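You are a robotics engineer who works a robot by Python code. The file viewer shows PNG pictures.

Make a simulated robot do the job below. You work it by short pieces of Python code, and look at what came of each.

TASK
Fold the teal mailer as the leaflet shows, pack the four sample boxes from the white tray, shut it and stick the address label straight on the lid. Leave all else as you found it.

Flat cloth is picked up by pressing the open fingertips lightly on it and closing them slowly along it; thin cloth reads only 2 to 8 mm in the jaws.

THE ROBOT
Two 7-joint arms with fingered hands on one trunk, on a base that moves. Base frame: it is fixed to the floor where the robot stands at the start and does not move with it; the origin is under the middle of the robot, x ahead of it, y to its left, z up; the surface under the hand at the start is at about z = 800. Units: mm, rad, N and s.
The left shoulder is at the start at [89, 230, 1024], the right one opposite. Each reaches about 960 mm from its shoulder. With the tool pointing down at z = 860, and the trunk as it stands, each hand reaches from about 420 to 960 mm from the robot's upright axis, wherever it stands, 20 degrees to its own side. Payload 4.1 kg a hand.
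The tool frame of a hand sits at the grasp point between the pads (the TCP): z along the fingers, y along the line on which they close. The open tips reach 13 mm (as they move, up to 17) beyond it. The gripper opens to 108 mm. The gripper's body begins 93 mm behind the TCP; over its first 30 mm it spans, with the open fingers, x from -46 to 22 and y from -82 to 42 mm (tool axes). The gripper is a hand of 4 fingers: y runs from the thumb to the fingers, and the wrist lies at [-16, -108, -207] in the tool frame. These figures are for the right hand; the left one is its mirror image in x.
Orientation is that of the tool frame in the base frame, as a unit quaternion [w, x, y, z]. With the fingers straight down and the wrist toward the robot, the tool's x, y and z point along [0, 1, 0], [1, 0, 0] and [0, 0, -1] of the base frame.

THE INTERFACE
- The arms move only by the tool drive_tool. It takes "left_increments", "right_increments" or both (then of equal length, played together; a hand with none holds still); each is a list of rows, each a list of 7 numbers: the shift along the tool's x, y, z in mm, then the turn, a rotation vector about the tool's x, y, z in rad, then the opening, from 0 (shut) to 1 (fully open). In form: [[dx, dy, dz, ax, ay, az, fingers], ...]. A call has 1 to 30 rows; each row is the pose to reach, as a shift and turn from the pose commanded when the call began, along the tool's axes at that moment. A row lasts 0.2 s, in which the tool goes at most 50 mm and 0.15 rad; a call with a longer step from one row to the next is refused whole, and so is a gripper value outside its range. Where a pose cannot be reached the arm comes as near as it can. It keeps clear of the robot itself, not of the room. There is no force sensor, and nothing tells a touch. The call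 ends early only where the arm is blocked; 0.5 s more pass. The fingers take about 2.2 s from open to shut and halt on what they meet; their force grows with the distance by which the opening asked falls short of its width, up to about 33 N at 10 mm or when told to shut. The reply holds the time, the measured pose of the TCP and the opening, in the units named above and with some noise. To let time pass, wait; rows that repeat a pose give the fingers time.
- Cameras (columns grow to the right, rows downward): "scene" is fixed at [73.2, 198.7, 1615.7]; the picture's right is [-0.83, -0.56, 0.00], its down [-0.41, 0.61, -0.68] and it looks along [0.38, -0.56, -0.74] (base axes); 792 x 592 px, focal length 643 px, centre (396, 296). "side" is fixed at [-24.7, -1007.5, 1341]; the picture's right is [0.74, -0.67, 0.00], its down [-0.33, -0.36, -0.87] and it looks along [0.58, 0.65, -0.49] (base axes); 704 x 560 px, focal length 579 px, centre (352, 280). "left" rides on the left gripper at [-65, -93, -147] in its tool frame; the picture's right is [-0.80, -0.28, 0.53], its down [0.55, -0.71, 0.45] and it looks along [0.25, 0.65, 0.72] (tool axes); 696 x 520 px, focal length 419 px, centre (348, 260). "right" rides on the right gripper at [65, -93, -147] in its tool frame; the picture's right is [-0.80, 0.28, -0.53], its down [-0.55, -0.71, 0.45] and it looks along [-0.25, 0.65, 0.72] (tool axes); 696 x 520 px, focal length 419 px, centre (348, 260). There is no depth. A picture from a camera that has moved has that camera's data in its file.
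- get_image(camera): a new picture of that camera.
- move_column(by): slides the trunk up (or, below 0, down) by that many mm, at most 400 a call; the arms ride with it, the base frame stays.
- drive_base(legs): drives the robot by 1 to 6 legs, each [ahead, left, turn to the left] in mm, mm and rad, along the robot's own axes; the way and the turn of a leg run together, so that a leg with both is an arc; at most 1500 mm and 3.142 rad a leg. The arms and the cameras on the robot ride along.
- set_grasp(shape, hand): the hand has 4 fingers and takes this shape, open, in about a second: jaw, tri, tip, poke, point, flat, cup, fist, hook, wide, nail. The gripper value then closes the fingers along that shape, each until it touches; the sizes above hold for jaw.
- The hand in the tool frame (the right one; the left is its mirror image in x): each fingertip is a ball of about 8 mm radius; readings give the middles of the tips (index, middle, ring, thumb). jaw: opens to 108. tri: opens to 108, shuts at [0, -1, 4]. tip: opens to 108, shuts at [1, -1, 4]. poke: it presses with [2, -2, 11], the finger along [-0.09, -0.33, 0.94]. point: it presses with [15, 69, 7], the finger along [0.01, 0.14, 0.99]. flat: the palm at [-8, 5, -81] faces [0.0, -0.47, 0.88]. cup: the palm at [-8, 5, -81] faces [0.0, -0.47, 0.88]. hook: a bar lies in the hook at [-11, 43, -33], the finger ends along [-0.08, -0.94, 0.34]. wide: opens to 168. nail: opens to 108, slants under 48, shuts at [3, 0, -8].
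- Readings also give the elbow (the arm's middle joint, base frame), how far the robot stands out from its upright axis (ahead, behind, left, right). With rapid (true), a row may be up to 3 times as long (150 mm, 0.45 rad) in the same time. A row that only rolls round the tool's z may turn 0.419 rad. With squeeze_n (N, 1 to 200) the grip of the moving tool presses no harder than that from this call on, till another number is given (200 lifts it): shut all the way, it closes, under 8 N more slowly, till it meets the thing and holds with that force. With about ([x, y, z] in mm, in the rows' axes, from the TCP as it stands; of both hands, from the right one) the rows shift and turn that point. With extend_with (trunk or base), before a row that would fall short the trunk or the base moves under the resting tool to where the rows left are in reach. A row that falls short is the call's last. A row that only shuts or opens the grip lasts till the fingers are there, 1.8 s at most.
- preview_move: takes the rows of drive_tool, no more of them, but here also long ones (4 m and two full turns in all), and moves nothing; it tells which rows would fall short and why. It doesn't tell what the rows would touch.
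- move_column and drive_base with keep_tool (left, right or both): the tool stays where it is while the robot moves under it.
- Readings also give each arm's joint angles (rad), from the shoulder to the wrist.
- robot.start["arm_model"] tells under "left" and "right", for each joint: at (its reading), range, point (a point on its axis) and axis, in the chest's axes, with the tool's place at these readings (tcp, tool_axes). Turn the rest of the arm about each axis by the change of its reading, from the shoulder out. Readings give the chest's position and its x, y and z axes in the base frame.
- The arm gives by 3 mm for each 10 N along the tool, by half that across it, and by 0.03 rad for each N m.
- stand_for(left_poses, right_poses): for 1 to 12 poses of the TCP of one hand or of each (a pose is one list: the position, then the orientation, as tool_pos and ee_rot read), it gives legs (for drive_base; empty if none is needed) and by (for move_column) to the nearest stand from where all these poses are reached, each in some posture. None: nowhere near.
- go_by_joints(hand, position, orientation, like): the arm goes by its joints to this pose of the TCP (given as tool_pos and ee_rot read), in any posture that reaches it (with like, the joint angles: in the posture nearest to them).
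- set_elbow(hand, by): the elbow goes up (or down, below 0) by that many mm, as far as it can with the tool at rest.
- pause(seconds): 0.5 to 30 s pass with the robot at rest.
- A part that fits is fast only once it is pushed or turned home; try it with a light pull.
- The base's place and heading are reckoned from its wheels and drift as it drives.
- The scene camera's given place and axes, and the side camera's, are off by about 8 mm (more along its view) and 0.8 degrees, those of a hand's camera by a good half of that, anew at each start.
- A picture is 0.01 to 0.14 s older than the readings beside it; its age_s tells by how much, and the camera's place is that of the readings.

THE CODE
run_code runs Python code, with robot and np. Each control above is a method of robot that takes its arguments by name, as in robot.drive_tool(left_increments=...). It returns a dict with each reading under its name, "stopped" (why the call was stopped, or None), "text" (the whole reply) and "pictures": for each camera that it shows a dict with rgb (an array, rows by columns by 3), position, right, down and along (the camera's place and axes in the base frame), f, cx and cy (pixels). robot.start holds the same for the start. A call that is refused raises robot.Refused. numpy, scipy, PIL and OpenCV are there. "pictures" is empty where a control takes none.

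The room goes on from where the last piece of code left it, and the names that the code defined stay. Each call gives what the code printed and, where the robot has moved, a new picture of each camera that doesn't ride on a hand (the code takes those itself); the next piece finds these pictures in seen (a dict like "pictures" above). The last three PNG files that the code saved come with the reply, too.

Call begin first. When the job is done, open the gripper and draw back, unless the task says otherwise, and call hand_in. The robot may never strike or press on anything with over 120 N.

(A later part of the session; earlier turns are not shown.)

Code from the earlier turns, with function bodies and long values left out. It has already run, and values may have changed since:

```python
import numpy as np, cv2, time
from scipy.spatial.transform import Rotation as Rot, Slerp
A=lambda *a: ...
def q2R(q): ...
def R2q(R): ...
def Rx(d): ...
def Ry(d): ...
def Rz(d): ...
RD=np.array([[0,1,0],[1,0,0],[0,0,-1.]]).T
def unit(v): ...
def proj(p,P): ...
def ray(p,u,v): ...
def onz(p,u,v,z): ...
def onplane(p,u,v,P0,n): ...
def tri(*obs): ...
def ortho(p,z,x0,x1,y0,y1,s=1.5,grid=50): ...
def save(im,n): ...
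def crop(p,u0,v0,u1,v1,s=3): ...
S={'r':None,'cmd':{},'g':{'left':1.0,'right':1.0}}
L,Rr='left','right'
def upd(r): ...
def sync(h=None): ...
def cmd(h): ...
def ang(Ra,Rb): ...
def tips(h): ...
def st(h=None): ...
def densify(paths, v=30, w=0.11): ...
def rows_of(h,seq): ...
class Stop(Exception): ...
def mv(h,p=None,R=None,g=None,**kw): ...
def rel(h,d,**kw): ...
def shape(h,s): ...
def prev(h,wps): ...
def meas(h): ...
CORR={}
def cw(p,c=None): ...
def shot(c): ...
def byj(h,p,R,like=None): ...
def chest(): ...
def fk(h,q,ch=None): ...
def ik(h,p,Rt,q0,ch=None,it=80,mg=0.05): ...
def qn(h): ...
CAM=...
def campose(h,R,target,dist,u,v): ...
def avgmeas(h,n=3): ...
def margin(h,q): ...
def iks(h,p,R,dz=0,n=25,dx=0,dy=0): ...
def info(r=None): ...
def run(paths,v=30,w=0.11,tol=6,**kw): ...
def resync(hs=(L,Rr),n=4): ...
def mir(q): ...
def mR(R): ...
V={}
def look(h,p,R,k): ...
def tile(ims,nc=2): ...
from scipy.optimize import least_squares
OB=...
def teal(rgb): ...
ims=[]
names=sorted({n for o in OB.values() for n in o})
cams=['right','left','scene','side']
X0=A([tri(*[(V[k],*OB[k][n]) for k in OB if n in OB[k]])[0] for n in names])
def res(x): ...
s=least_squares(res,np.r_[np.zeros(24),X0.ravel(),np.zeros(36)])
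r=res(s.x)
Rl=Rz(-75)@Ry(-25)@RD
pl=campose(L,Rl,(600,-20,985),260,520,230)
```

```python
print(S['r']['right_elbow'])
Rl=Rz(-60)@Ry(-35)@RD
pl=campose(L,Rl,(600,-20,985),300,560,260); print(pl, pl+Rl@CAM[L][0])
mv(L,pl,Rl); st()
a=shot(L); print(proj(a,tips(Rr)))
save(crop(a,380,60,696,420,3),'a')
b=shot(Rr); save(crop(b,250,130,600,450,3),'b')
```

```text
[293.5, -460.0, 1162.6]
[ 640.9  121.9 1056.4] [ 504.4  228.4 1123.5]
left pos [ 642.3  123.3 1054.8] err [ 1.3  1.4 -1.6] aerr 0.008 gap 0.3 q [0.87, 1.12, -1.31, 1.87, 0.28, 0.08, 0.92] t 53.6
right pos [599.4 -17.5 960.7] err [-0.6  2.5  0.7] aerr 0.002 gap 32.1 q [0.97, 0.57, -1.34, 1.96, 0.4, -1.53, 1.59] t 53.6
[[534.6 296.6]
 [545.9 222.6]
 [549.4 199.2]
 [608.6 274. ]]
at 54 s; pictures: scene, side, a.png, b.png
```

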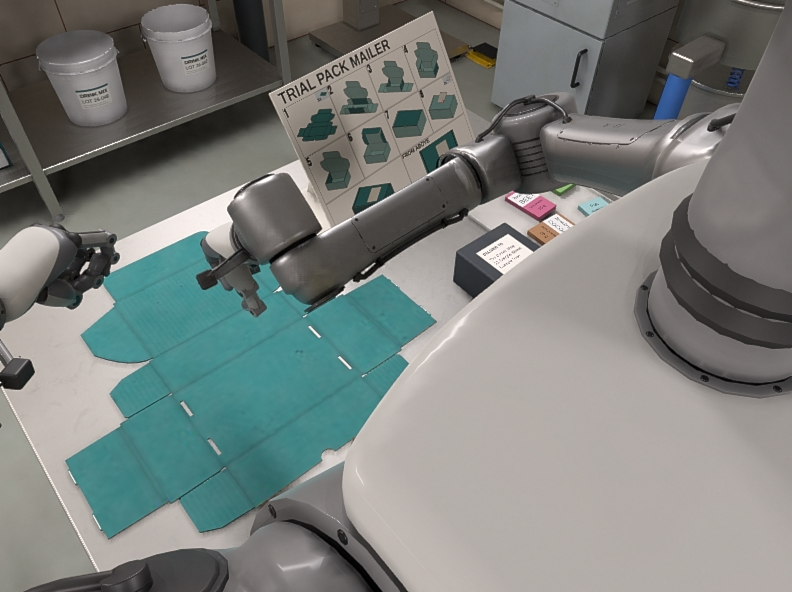

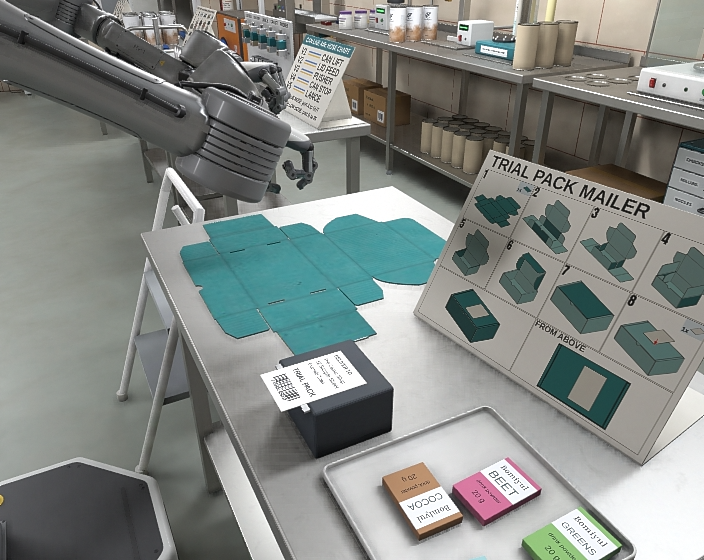

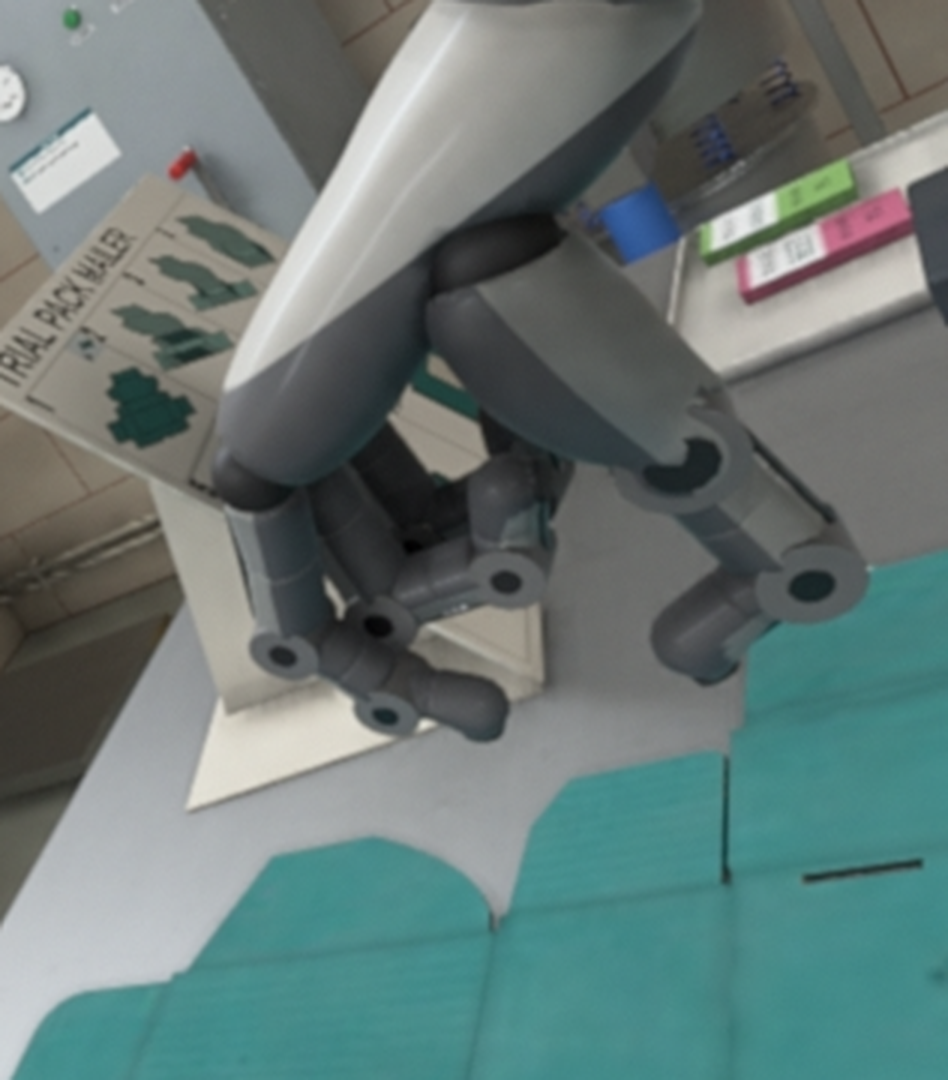

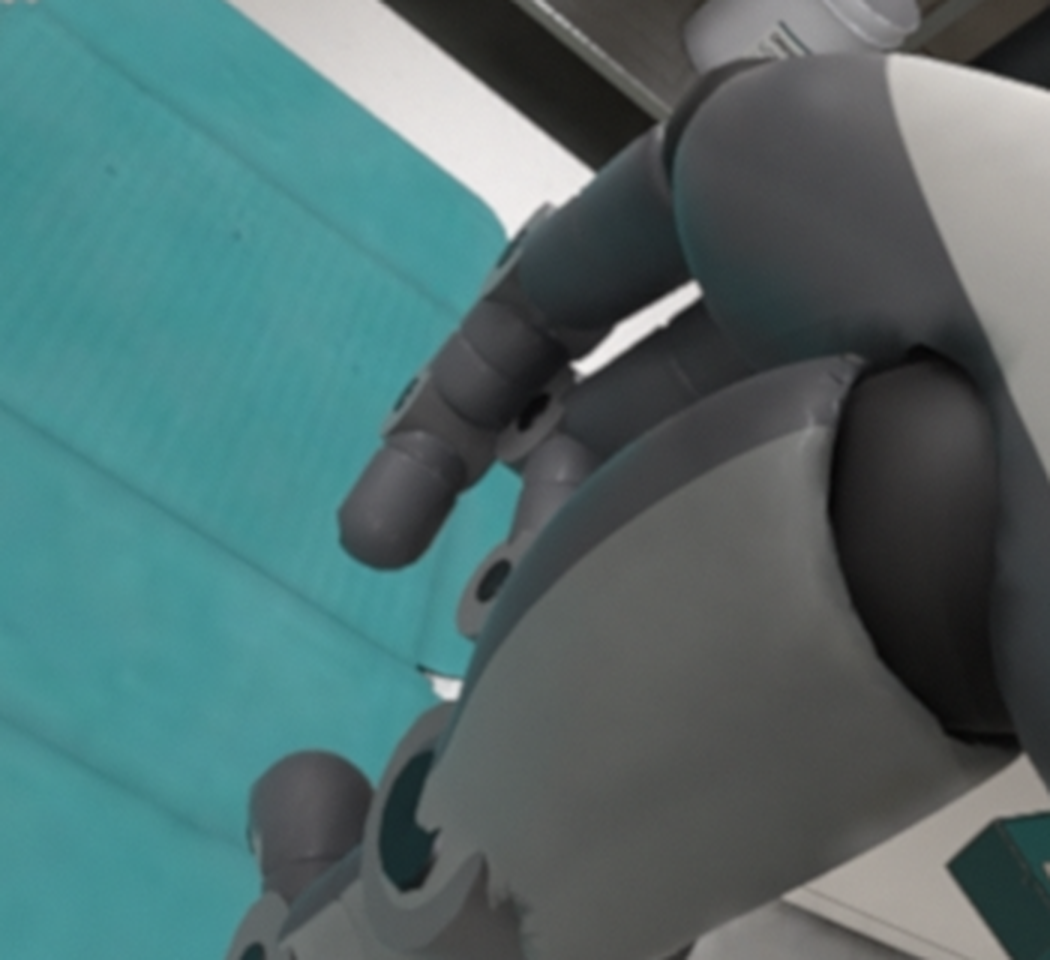

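```python
def planeview(p,O,ex,ey,a0,a1,b0,b1,s=2,grid=20):
    W=int((a1-a0)*s);H=int((b1-b0)*s)
    aa=a0+(np.arange(W)+.5)/s;bb=b0+(np.arange(H)+.5)/s
    Aa,Bb=np.meshgrid(aa,bb);P=A(O)+Aa.reshape(-1,1)*A(ex)+Bb.reshape(-1,1)*A(ey)
    uv=proj(p,P).reshape(H,W,2).astype(np.float32)-0.5
    im=cv2.remap(np.ascontiguousarray(p['rgb']),uv[...,0],uv[...,1],cv2.INTER_CUBIC)
    if grid:
        ov=im.copy()
        for a in range(int(np.ceil(a0/grid)*grid),int(a1)+1,grid):
            c=int((a-a0)*s);cv2.line(ov,(c,0),(c,H),(255,255,0) if a==0 else (255,60,0),1);cv2.putText(im,str(a),(c+1,10),0,.3,(255,0,0),1)
        for b in range(int(np.ceil(b0/grid)*grid),int(b1)+1,grid):
            r=int((b-b0)*s);cv2.line(ov,(0,r),(W,r),(255,255,0) if b==0 else (255,60,0),1);cv2.putText(im,str(b),(1,r-1),0,.3,(255,0,0),1)
        im=cv2.addWeighted(im,.65,ov,.35,0)
    return im
Rr0=RD
mv(Rr,(600,-60,1020),Rr0)
Rl=Rz(-58)@Ry(-45)@RD
pl=campose(L,Rl,(610,-60,1070),330,520,250); print(pl, pl+Rl@CAM[L][0])
mv(L,pl,Rl); st()
ims=[];FT={}
for sh,gs in [('nail',[1,.44,.0]),('tip',[.5,0]),('jaw',[1,.5,0]),('point',[1]),('poke',[1]),('flat',[1]),('hook',[1])]:
    shape(Rr,sh)
    for g in gs:
        if g<1: mv(Rr,g=g)
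        a=shot(L);p,R=meas(Rr);FT[sh,g]=S['r']['right_fingertips'];print(sh,g,FT[sh,g],S['r']['right_finger_gap'])
        im=planeview(a,p+R[:,0]*5,R[:,1],R[:,2],-100,130,-150,30,2);cv2.putText(im,f'{sh} {g}',(300,30),0,.7,(255,255,0),2);ims.append(im)
save(tile(ims,3),'a')
```

```text
[ 609.8  115.6 1112.6] [ 464.8  225.1 1150.8]
left pos [ 611.   115.4 1111.7] err [ 1.2 -0.2 -0.9] aerr 0.011 gap 0.3 q [0.62, 1.11, -0.99, 2.03, 0.23, 0.02, 0.88] t 55.8
right pos [ 599.1  -59.2 1020.4] err [-0.9  0.8  0.4] aerr 0.002 gap 32.1 q [1.02, 0.7, -1.26, 2.11, 0.51, -1.58, 1.56] t 55.8
nail 1 [[-0.8, 44.2, 4.0], [-10.4, -4.4, -51.3], [-25.6, -8.5, -59.3], [-5.2, -46.8, 2.2]] 67.6
nail 0.44 [[-0.4, 32.2, -6.9], [-10.0, -4.0, -49.9], [-27.3, -8.2, -59.0], [-2.2, -32.2, -8.2]] 48.4
nail 0.0 [[4.5, 4.8, -7.7], [-9.2, -3.4, -52.1], [-27.3, -8.2, -59.0], [2.1, -7.3, -10.2]] 0.0
tip 0.5 [[0.5, 35.0, 3.4], [-9.9, -4.3, -50.3], [-27.3, -8.2, -59.0], [-2.8, -34.0, 3.4]] 54.0
tip 0 [[1.1, 4.8, 4.2], [-9.9, -4.3, -50.3], [-27.3, -8.2, -59.0], [0.3, -7.8, 2.8]] 0.0
jaw 1 [[6.8, 55.7, 4.4], [-10.1, 57.0, 4.0], [-27.4, 52.8, 1.8], [-6.1, -53.1, 4.3]] 102.8
jaw 0.5 [[7.5, 34.5, 4.0], [-9.6, 34.0, 3.8], [-27.6, 35.6, 0.0], [-3.5, -33.6, 2.3]] 52.9
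jaw 0 [[9.5, 4.2, 4.9], [-10.1, 4.4, 3.9], [-26.7, 4.1, -0.8], [0.9, -8.4, 3.6]] 0.0
point 1 [[15.4, 71.8, -2.5], [-11.2, -8.8, -57.5], [-26.6, -11.4, -62.9], [11.2, 36.1, -30.0]] 0.0
poke 1 [[2.0, 5.6, 5.0], [-10.6, -4.7, -46.4], [-26.9, -7.9, -55.2], [7.6, 0.3, -42.3]] 0.0
flat 1 [[11.8, 102.2, -23.7], [-11.7, 106.6, -13.6], [-34.8, 97.8, -18.0], [13.4, 51.3, -29.3]] 0.0
hook 1 [[8.7, 53.7, -12.3], [-10.7, 43.7, -8.6], [-30.9, 36.4, -15.9], [12.7, 48.4, -25.1]] 40.0
at 76 s; pictures: scene, side, a.png
```

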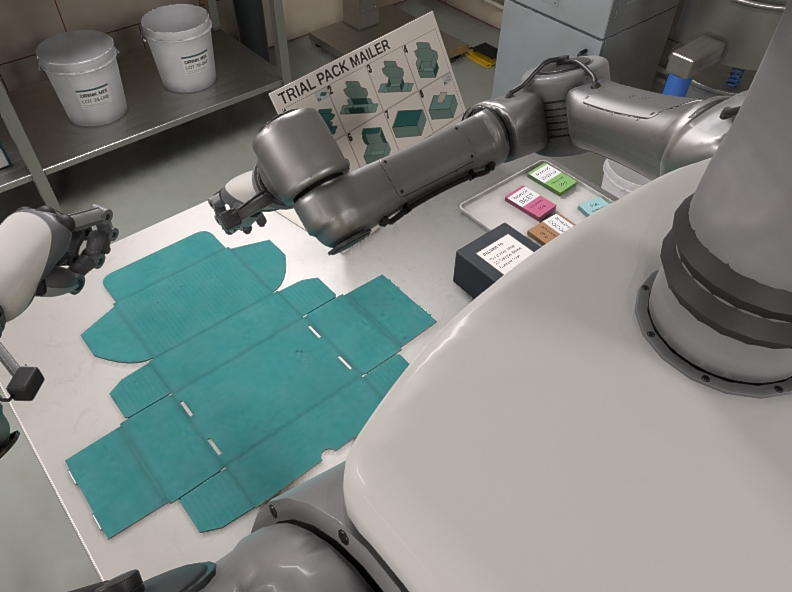

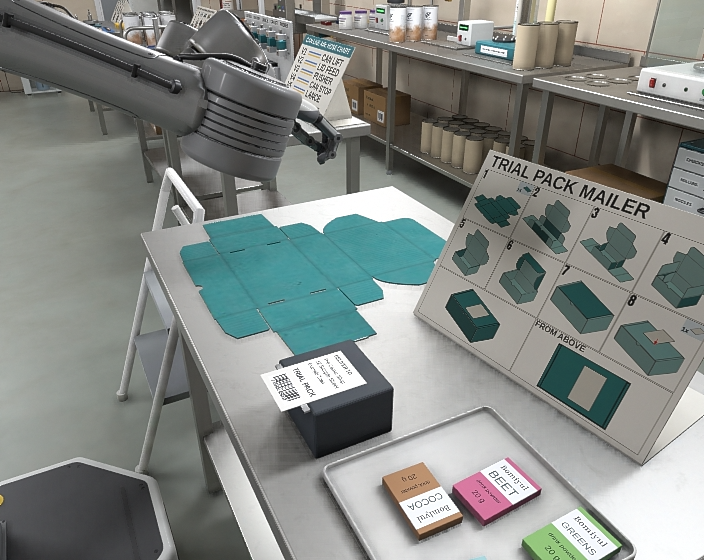

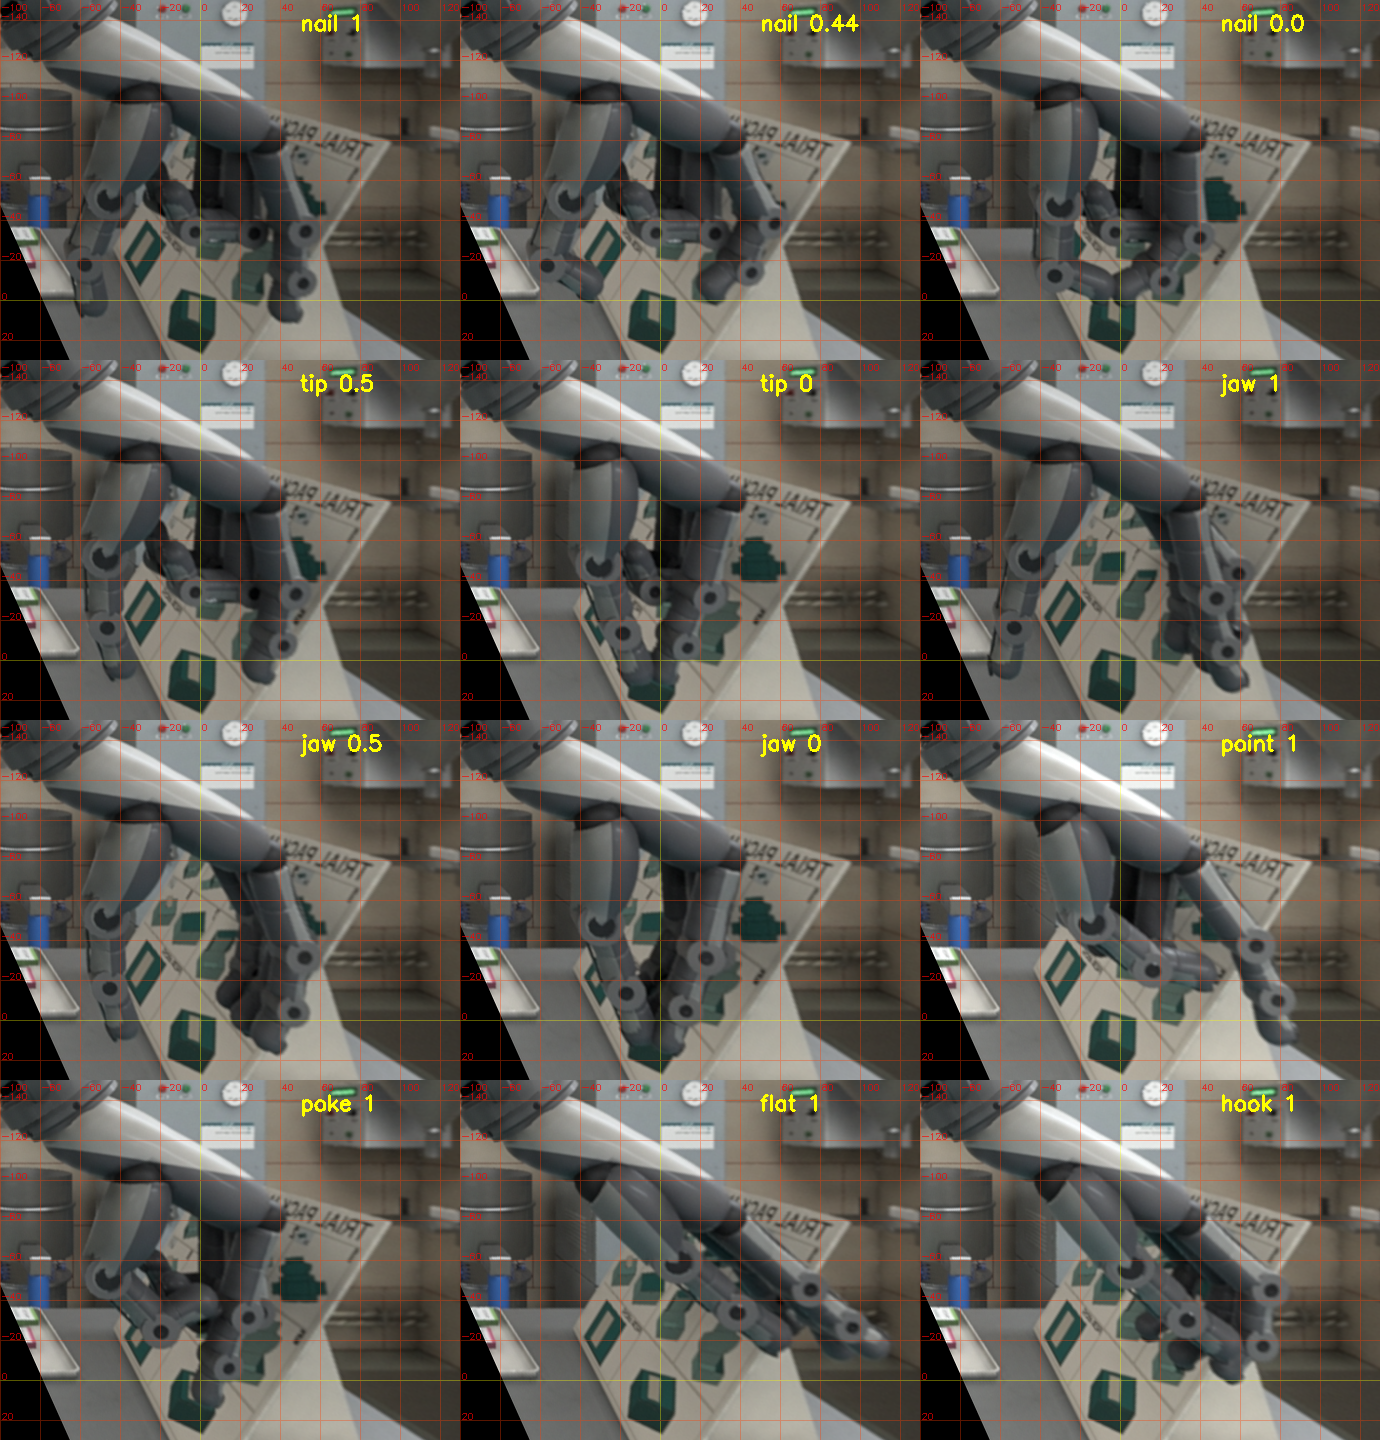

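```python
src=r'''
def shape(h,s,wait=1.5):
    upd(robot.set_grasp(shape=s,hand=h));S['g'][h]=1.0
    if wait: upd(robot.pause(seconds=wait))
def ft(h): return A(S['r'][h+'_fingertips'])
def at(pt,R,loc): return A(pt)-R@A(loc)
def mx(v): return A(v)*[-1,1,1]
def tile(ims,nc=2):
    h=max(i.shape[0] for i in ims);w=max(i.shape[1] for i in ims);nr=(len(ims)+nc-1)//nc
    o=np.zeros((h*nr,w*nc,3),np.uint8)
    for k,i in enumerate(ims): o[k//nc*h:k//nc*h+i.shape[0],k%nc*w:k%nc*w+i.shape[1]]=i
    return o
def both(n='a'):
    global PL,PR
    PL=shot(L);PR=shot(Rr);save(tile([PL['rgb'],PR['rgb']]),n)
def fixed():
    global SC,SD
    SC=shot('scene');SD=shot('side')
def probe(h,i,n,step=1.5):
    for k in range(n):
        rel(h,(0,0,-step),tol=10);p=meas(h)[0];pc=cmd(h)[0]
        print('cmd z %.1f'%pc[2],'err',p-pc,'tip',tips(h)[i],'loc',ft(h)[i])
'''
open('h5.py','w').write(src); exec(src)
mv(Rr,(480,-250,980),RD)
shape(Rr,'nail'); mv(Rr,g=0.42)
shape(L,'point')
RLh=Rz(-80)@RD
print(ft(L)); PT=ft(L)[0].copy()
mv(L,at((580,35,900),RLh,PT),RLh)
mv(L,at((580,35,819),RLh,PT),RLh); st()
probe(L,0,8)
both()
```

```text
[[-15.8  67.7   0.2]
 [ 10.1  -9.4 -60.1]
 [ 27.1 -10.3 -68.2]
 [-10.8  33.8 -28.4]]
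left pos [584.6 105.1 818.2] err [ 0.8  0.7 -1. ] aerr 0.006 gap 0.3 q [1.28, 0.72, -2.17, 1.48, 0.2, 0.18, 1.05] t 90.2
right pos [ 480.8 -250.6  982. ] err [ 0.8 -0.6  2. ] aerr 0.003 gap 47.1 q [0.61, 1.24, -1.24, 2.47, 0.26, -1.31, 1.55] t 90.2
cmd z 817.7 err [ 0.9  2.  -2.1] tip [581.1  37.  815.4] loc [-15.8  67.7   0.2]
cmd z 816.2 err [ 0.6  0.3 -0.7] tip [580.9  35.3 815.3] loc [-15.8  67.7   0.2]
cmd z 814.7 err [ 0.9  1.1 -1.5] tip [581.2  36.1 812.9] loc [-15.8  67.7   0.2]
cmd z 813.2 err [ 2.2  2.  -0.9] tip [582.5  37.  812. ] loc [-15.8  67.7   0.2]
cmd z 811.7 err [ 1.   1.7 -1. ] tip [581.2  36.7 810.4] loc [-15.8  67.7   0.2]
cmd z 810.2 err [ 0.9  2.4 -0.8] tip [581.1  37.4 809.3] loc [-15.8  67.7   0.2]
cmd z 808.7 err [ 1.4  1.4 -0.6] tip [581.5  36.4 808.3] loc [-15.8  67.7   0.2]
cmd z 807.2 err [ 1.4  1.5 -0.2] tip [581.7  36.5 807.4] loc [-15.8  67.7   0.2]
at 95 s; pictures: scene, side, a.png
```

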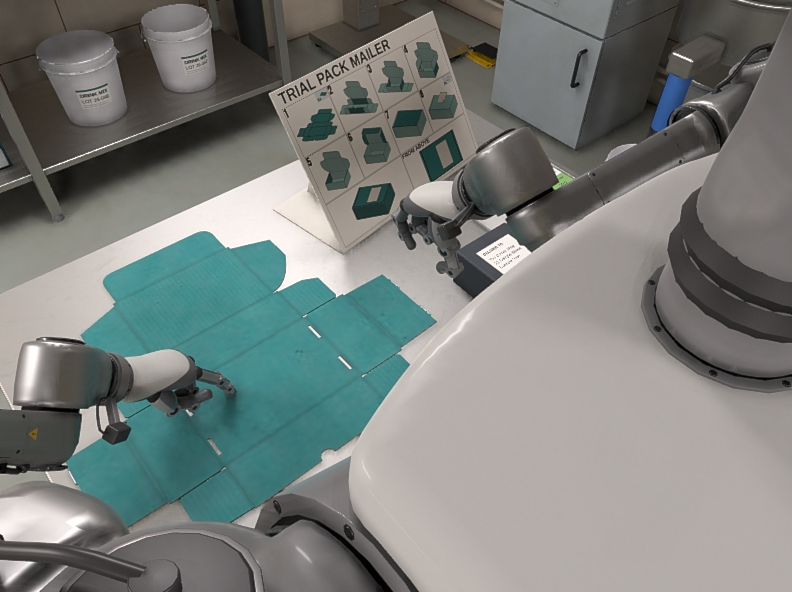

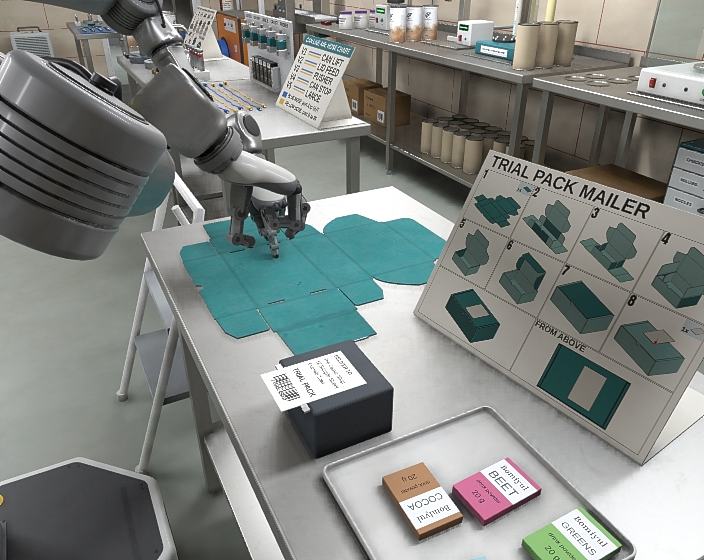

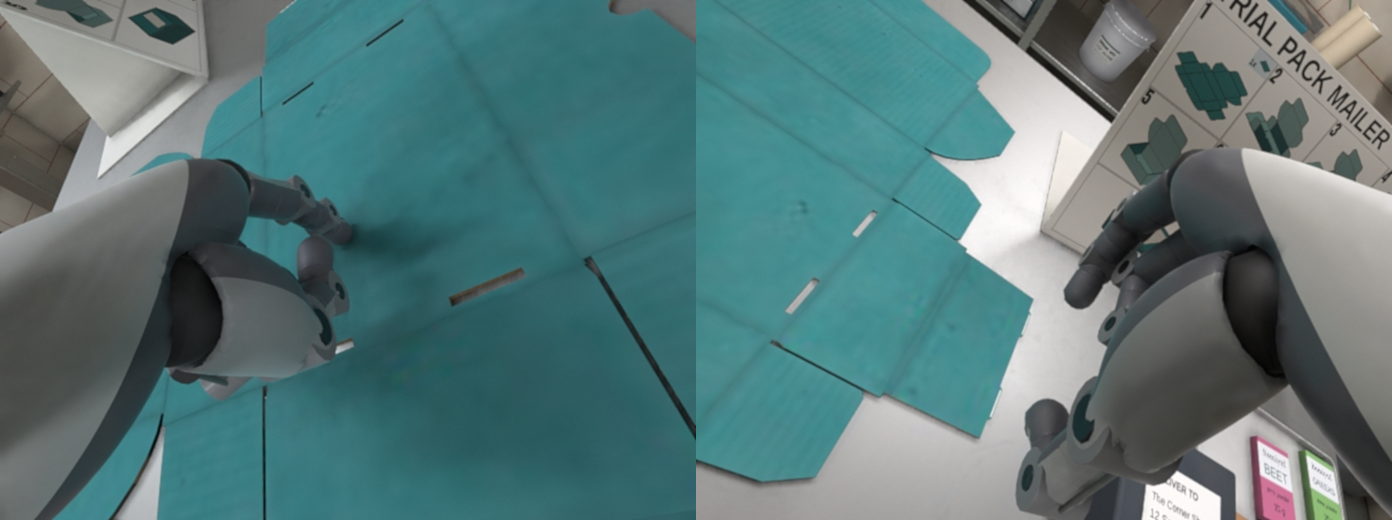

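```python
probe(L,0,4)
```

```text
cmd z 805.7 err [1.6 1.5 1.2] tip [581.9  36.5 807.5] loc [-15.8  67.7   0.2]
cmd z 804.2 err [1.8 1.1 2.3] tip [581.9  36.1 807.5] loc [-15.8  67.7   0.2]
cmd z 802.7 err [ 1.7 -0.1  3.9] tip [581.7  35.1 808.1] loc [-16.   67.5  -0.1]
cmd z 801.2 err [1.4 0.2 5. ] tip [582.2  34.9 808.2] loc [-15.3  68.1  -0.1]
at 96 s; pictures: scene, side
```

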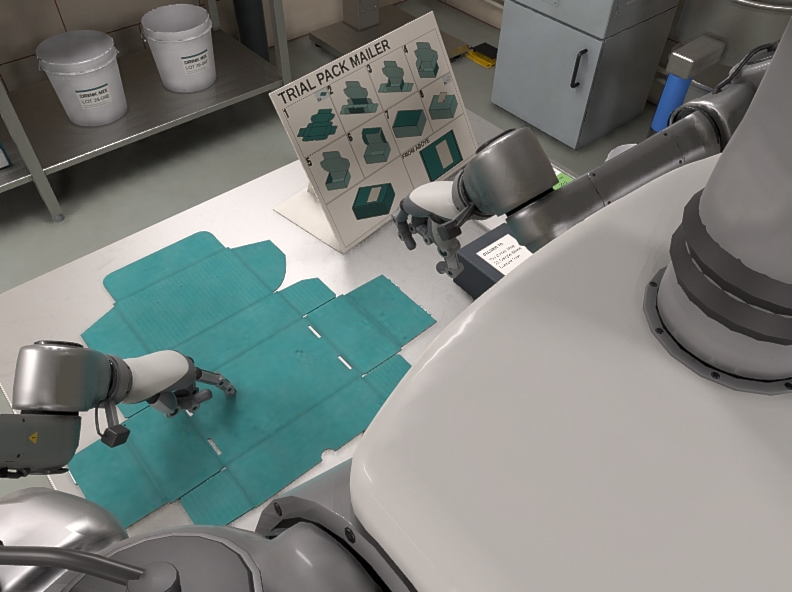

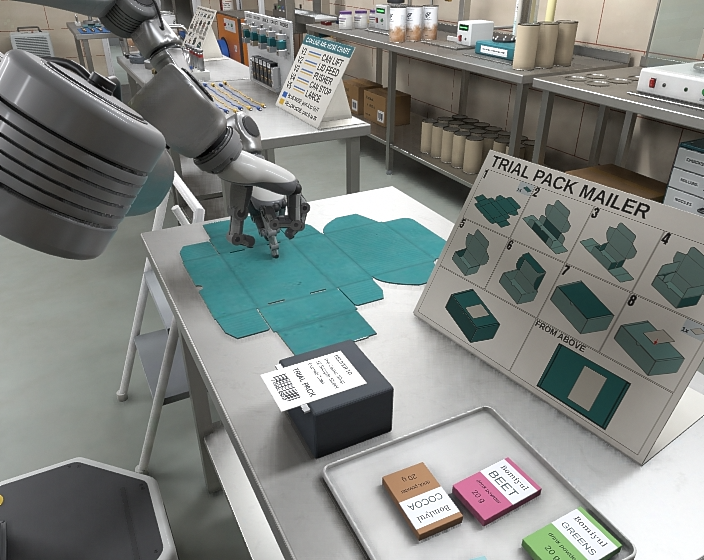

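```python
rel(L,(0,0,2),tol=10)
Rf=Ry(-6)@RD
TH=ft(Rr)[3].copy();print(ft(Rr))
p1=at((392,-65,860),Rf,TH);p2=at((392,-65,815),Rf,TH)
print(prev(Rr,[(p1,Rf),(p2,Rf)]))
run({Rr:[(p1+[0,0,60],Rf,None),(p1,Rf,None)]});mv(Rr,p2,v=15);st()
probe(Rr,3,7)
both()
```

```text
[[  0.3  29.7  -8.3]
 [-10.2  -4.1 -51. ]
 [-27.1  -7.7 -60.1]
 [ -1.7 -31.3  -8.2]]
every row is in reach
right fingertips at the last pose, as now bent (base frame): [[420.0, -180.0, 822.0], [380.0, -179.0, 861.0], [371.0, -194.0, 870.0], [361.0, -166.0, 817.0]]
left pos [584.9 105.6 805.9] err [1.1 1.1 2.7] aerr 0.026 gap 103.7 q [1.24, 0.72, -2.14, 1.44, 0.2, 0.2, 1.02] t 101.1
right pos [423.9 -61.1 809.4] err [-0.1  2.2 -0.7] aerr 0.004 gap 46.9 q [0.53, 0.6, -1.61, 2.04, -0.26, -1.52, 1.77] t 101.1
cmd z 808.6 err [ 1.6  0.8 -0.1] tip [393.6 -64.4 813.4] loc [ -1.7 -31.3  -8.2]
cmd z 807.1 err [-0.5 -1.1  0.5] tip [391.5 -66.2 812.6] loc [ -1.7 -31.3  -8.2]
cmd z 805.6 err [-0.5  1.4  1.7] tip [391.5 -63.7 812.2] loc [ -1.7 -31.3  -8.2]
cmd z 804.1 err [-0.5  0.9  1.8] tip [391.5 -64.2 810.8] loc [ -1.7 -31.3  -8.2]
cmd z 802.6 err [-0.9  0.9  0.6] tip [391.2 -64.2 808.1] loc [ -1.7 -31.3  -8.2]
cmd z 801.1 err [-0.7  1.   1.6] tip [391.3 -64.1 807.6] loc [ -1.7 -31.3  -8.2]
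cmd z 799.6 err [-1.1  1.   2.9] tip [391.4 -63.7 809.7] loc [ -1.2 -30.6 -10.3]
at 105 s; pictures: scene, side, a.png
```

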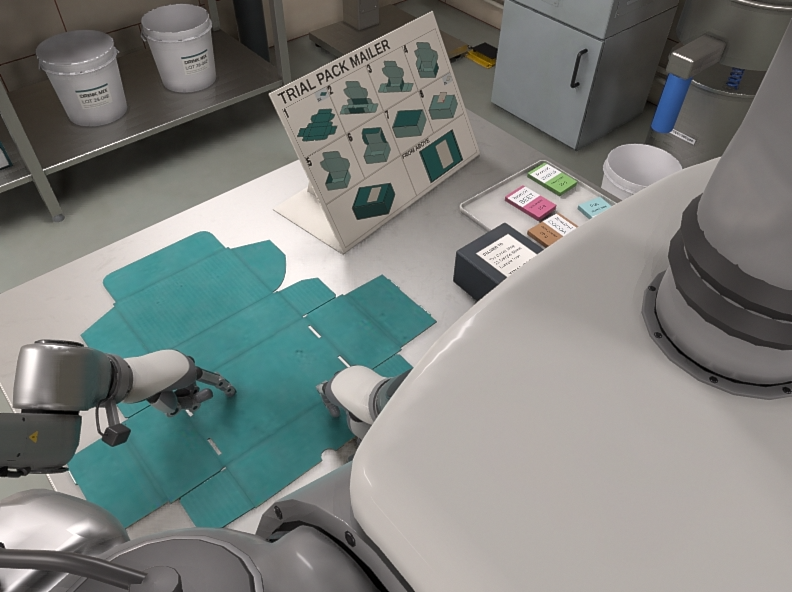

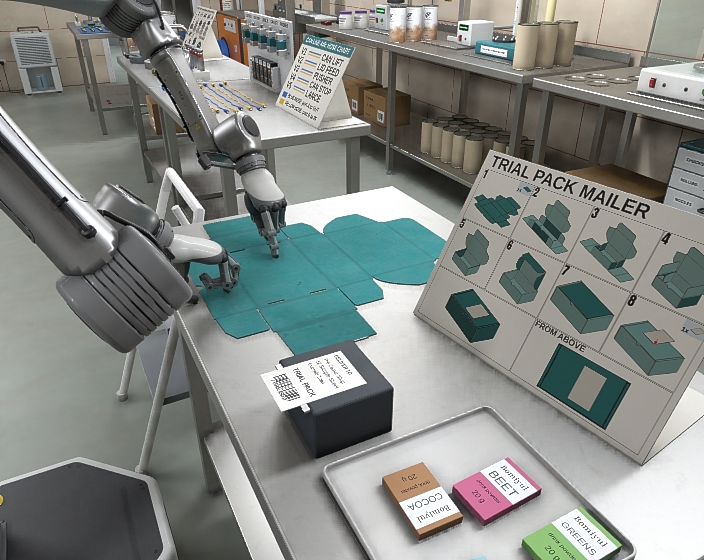

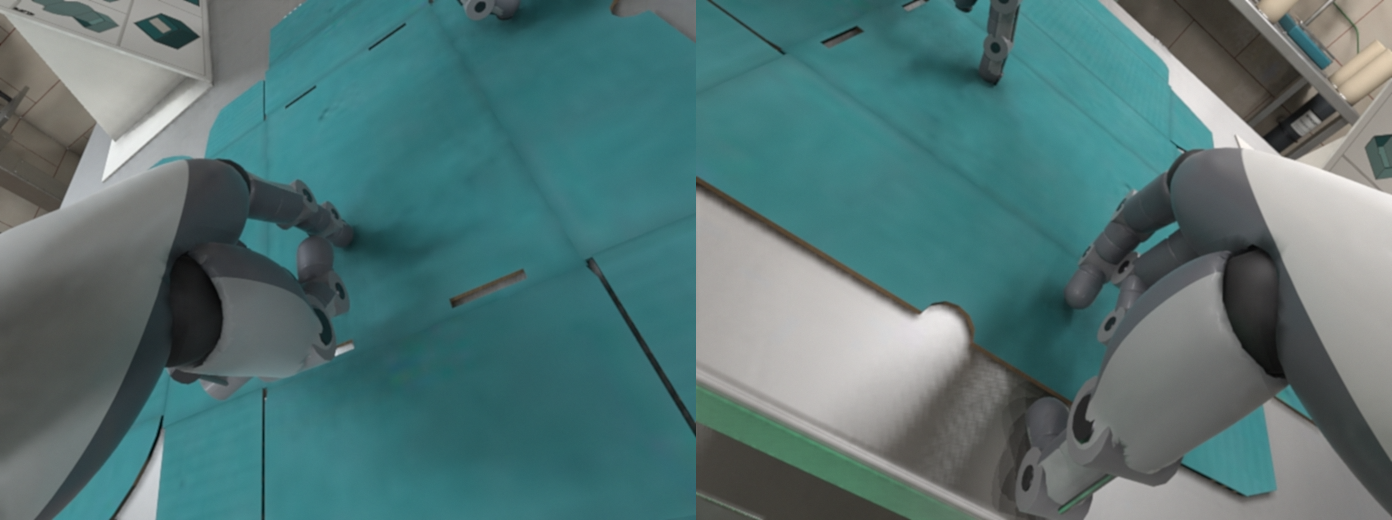

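```python
rel(Rr,(0,0,1.0))
ims=[]
for k in range(4):
    rel(Rr,(5,0,0),v=2.5,tol=8); print(meas(Rr)[0]-cmd(Rr)[0],tips(Rr)[3],ft(Rr)[3])
    ims.append(crop(shot(Rr),150,200,500,520,2))
save(tile(ims),'a')
```

```text
[-2.1  3.1  2.1] [393.9 -63.2 808.7] [ -2.7 -32.3  -9.2]
[-1.1  1.8  3.8] [401.1 -63.7 810.3] [ -2.  -31.1  -9. ]
[-2.1  1.6  2.5] [403.2 -63.9 809.3] [ -2.  -32.9  -9.5]
[-3.5  3.   3.4] [405.8 -62.7 808.7] [ -2.2 -34.1  -8. ]
at 109 s; pictures: scene, side, a.png
```

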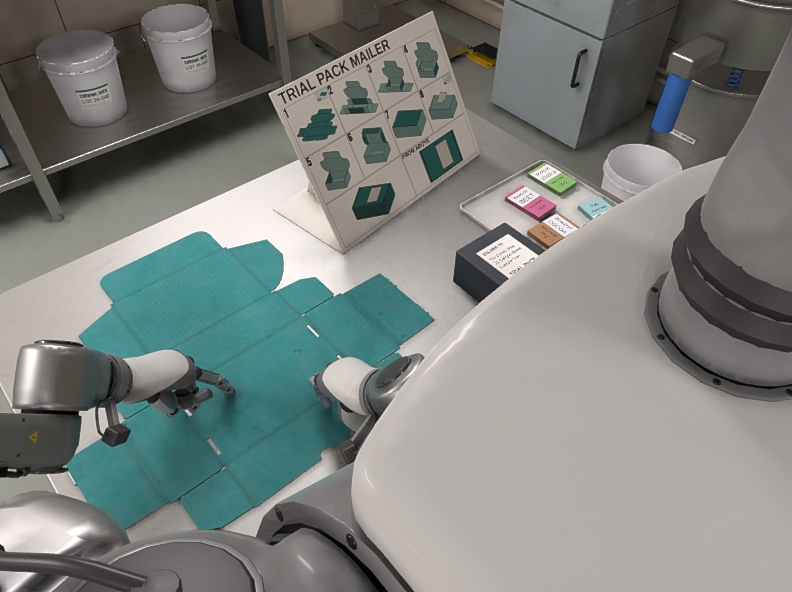

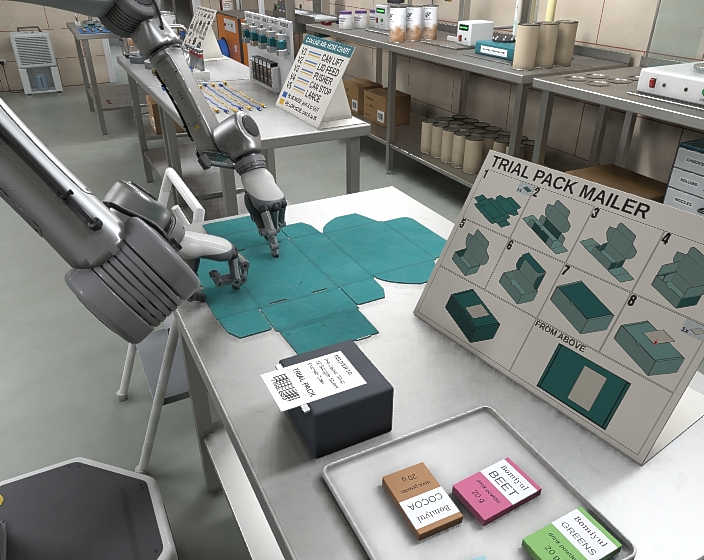

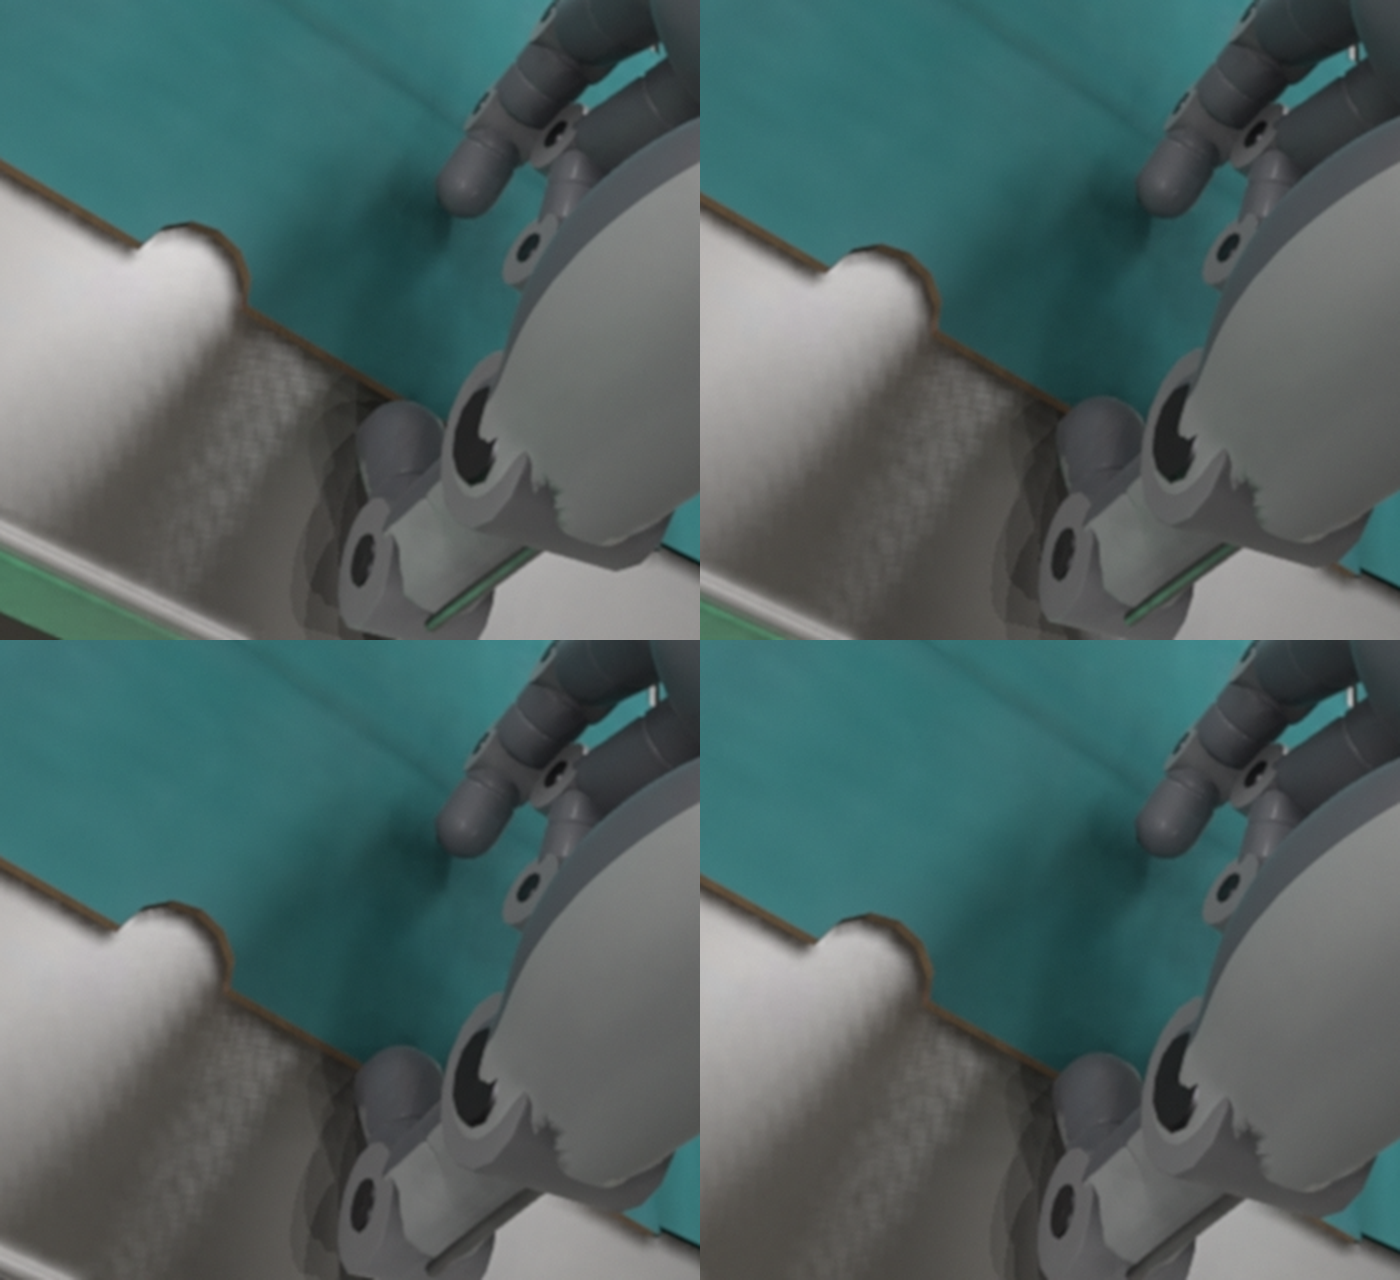

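```python
ims=[]
for k in range(4):
    rel(Rr,(0.3,0,4),v=2.5,tol=8); print(meas(Rr)[0]-cmd(Rr)[0],tips(Rr)[3],ft(Rr)[3])
    ims.append(crop(shot(Rr),150,200,500,520,1.5))
save(tile(ims),'a')
```

```text
[-1.8  1.3  0.8] [411.7 -63.4 809.8] [ -1.3 -30.2  -7.5]
[-3.2  0.5  0.7] [410.5 -64.2 815.5] [ -1.3 -30.1  -9.3]
[0.2 2.7 1. ] [415.8 -61.9 819.6] [ -1.1 -28.5  -9. ]
[-0.2  1.3  1.2] [413.1 -63.5 823.8] [ -1.3 -31.1  -9.3]
at 113 s; pictures: scene, side, a.png
```

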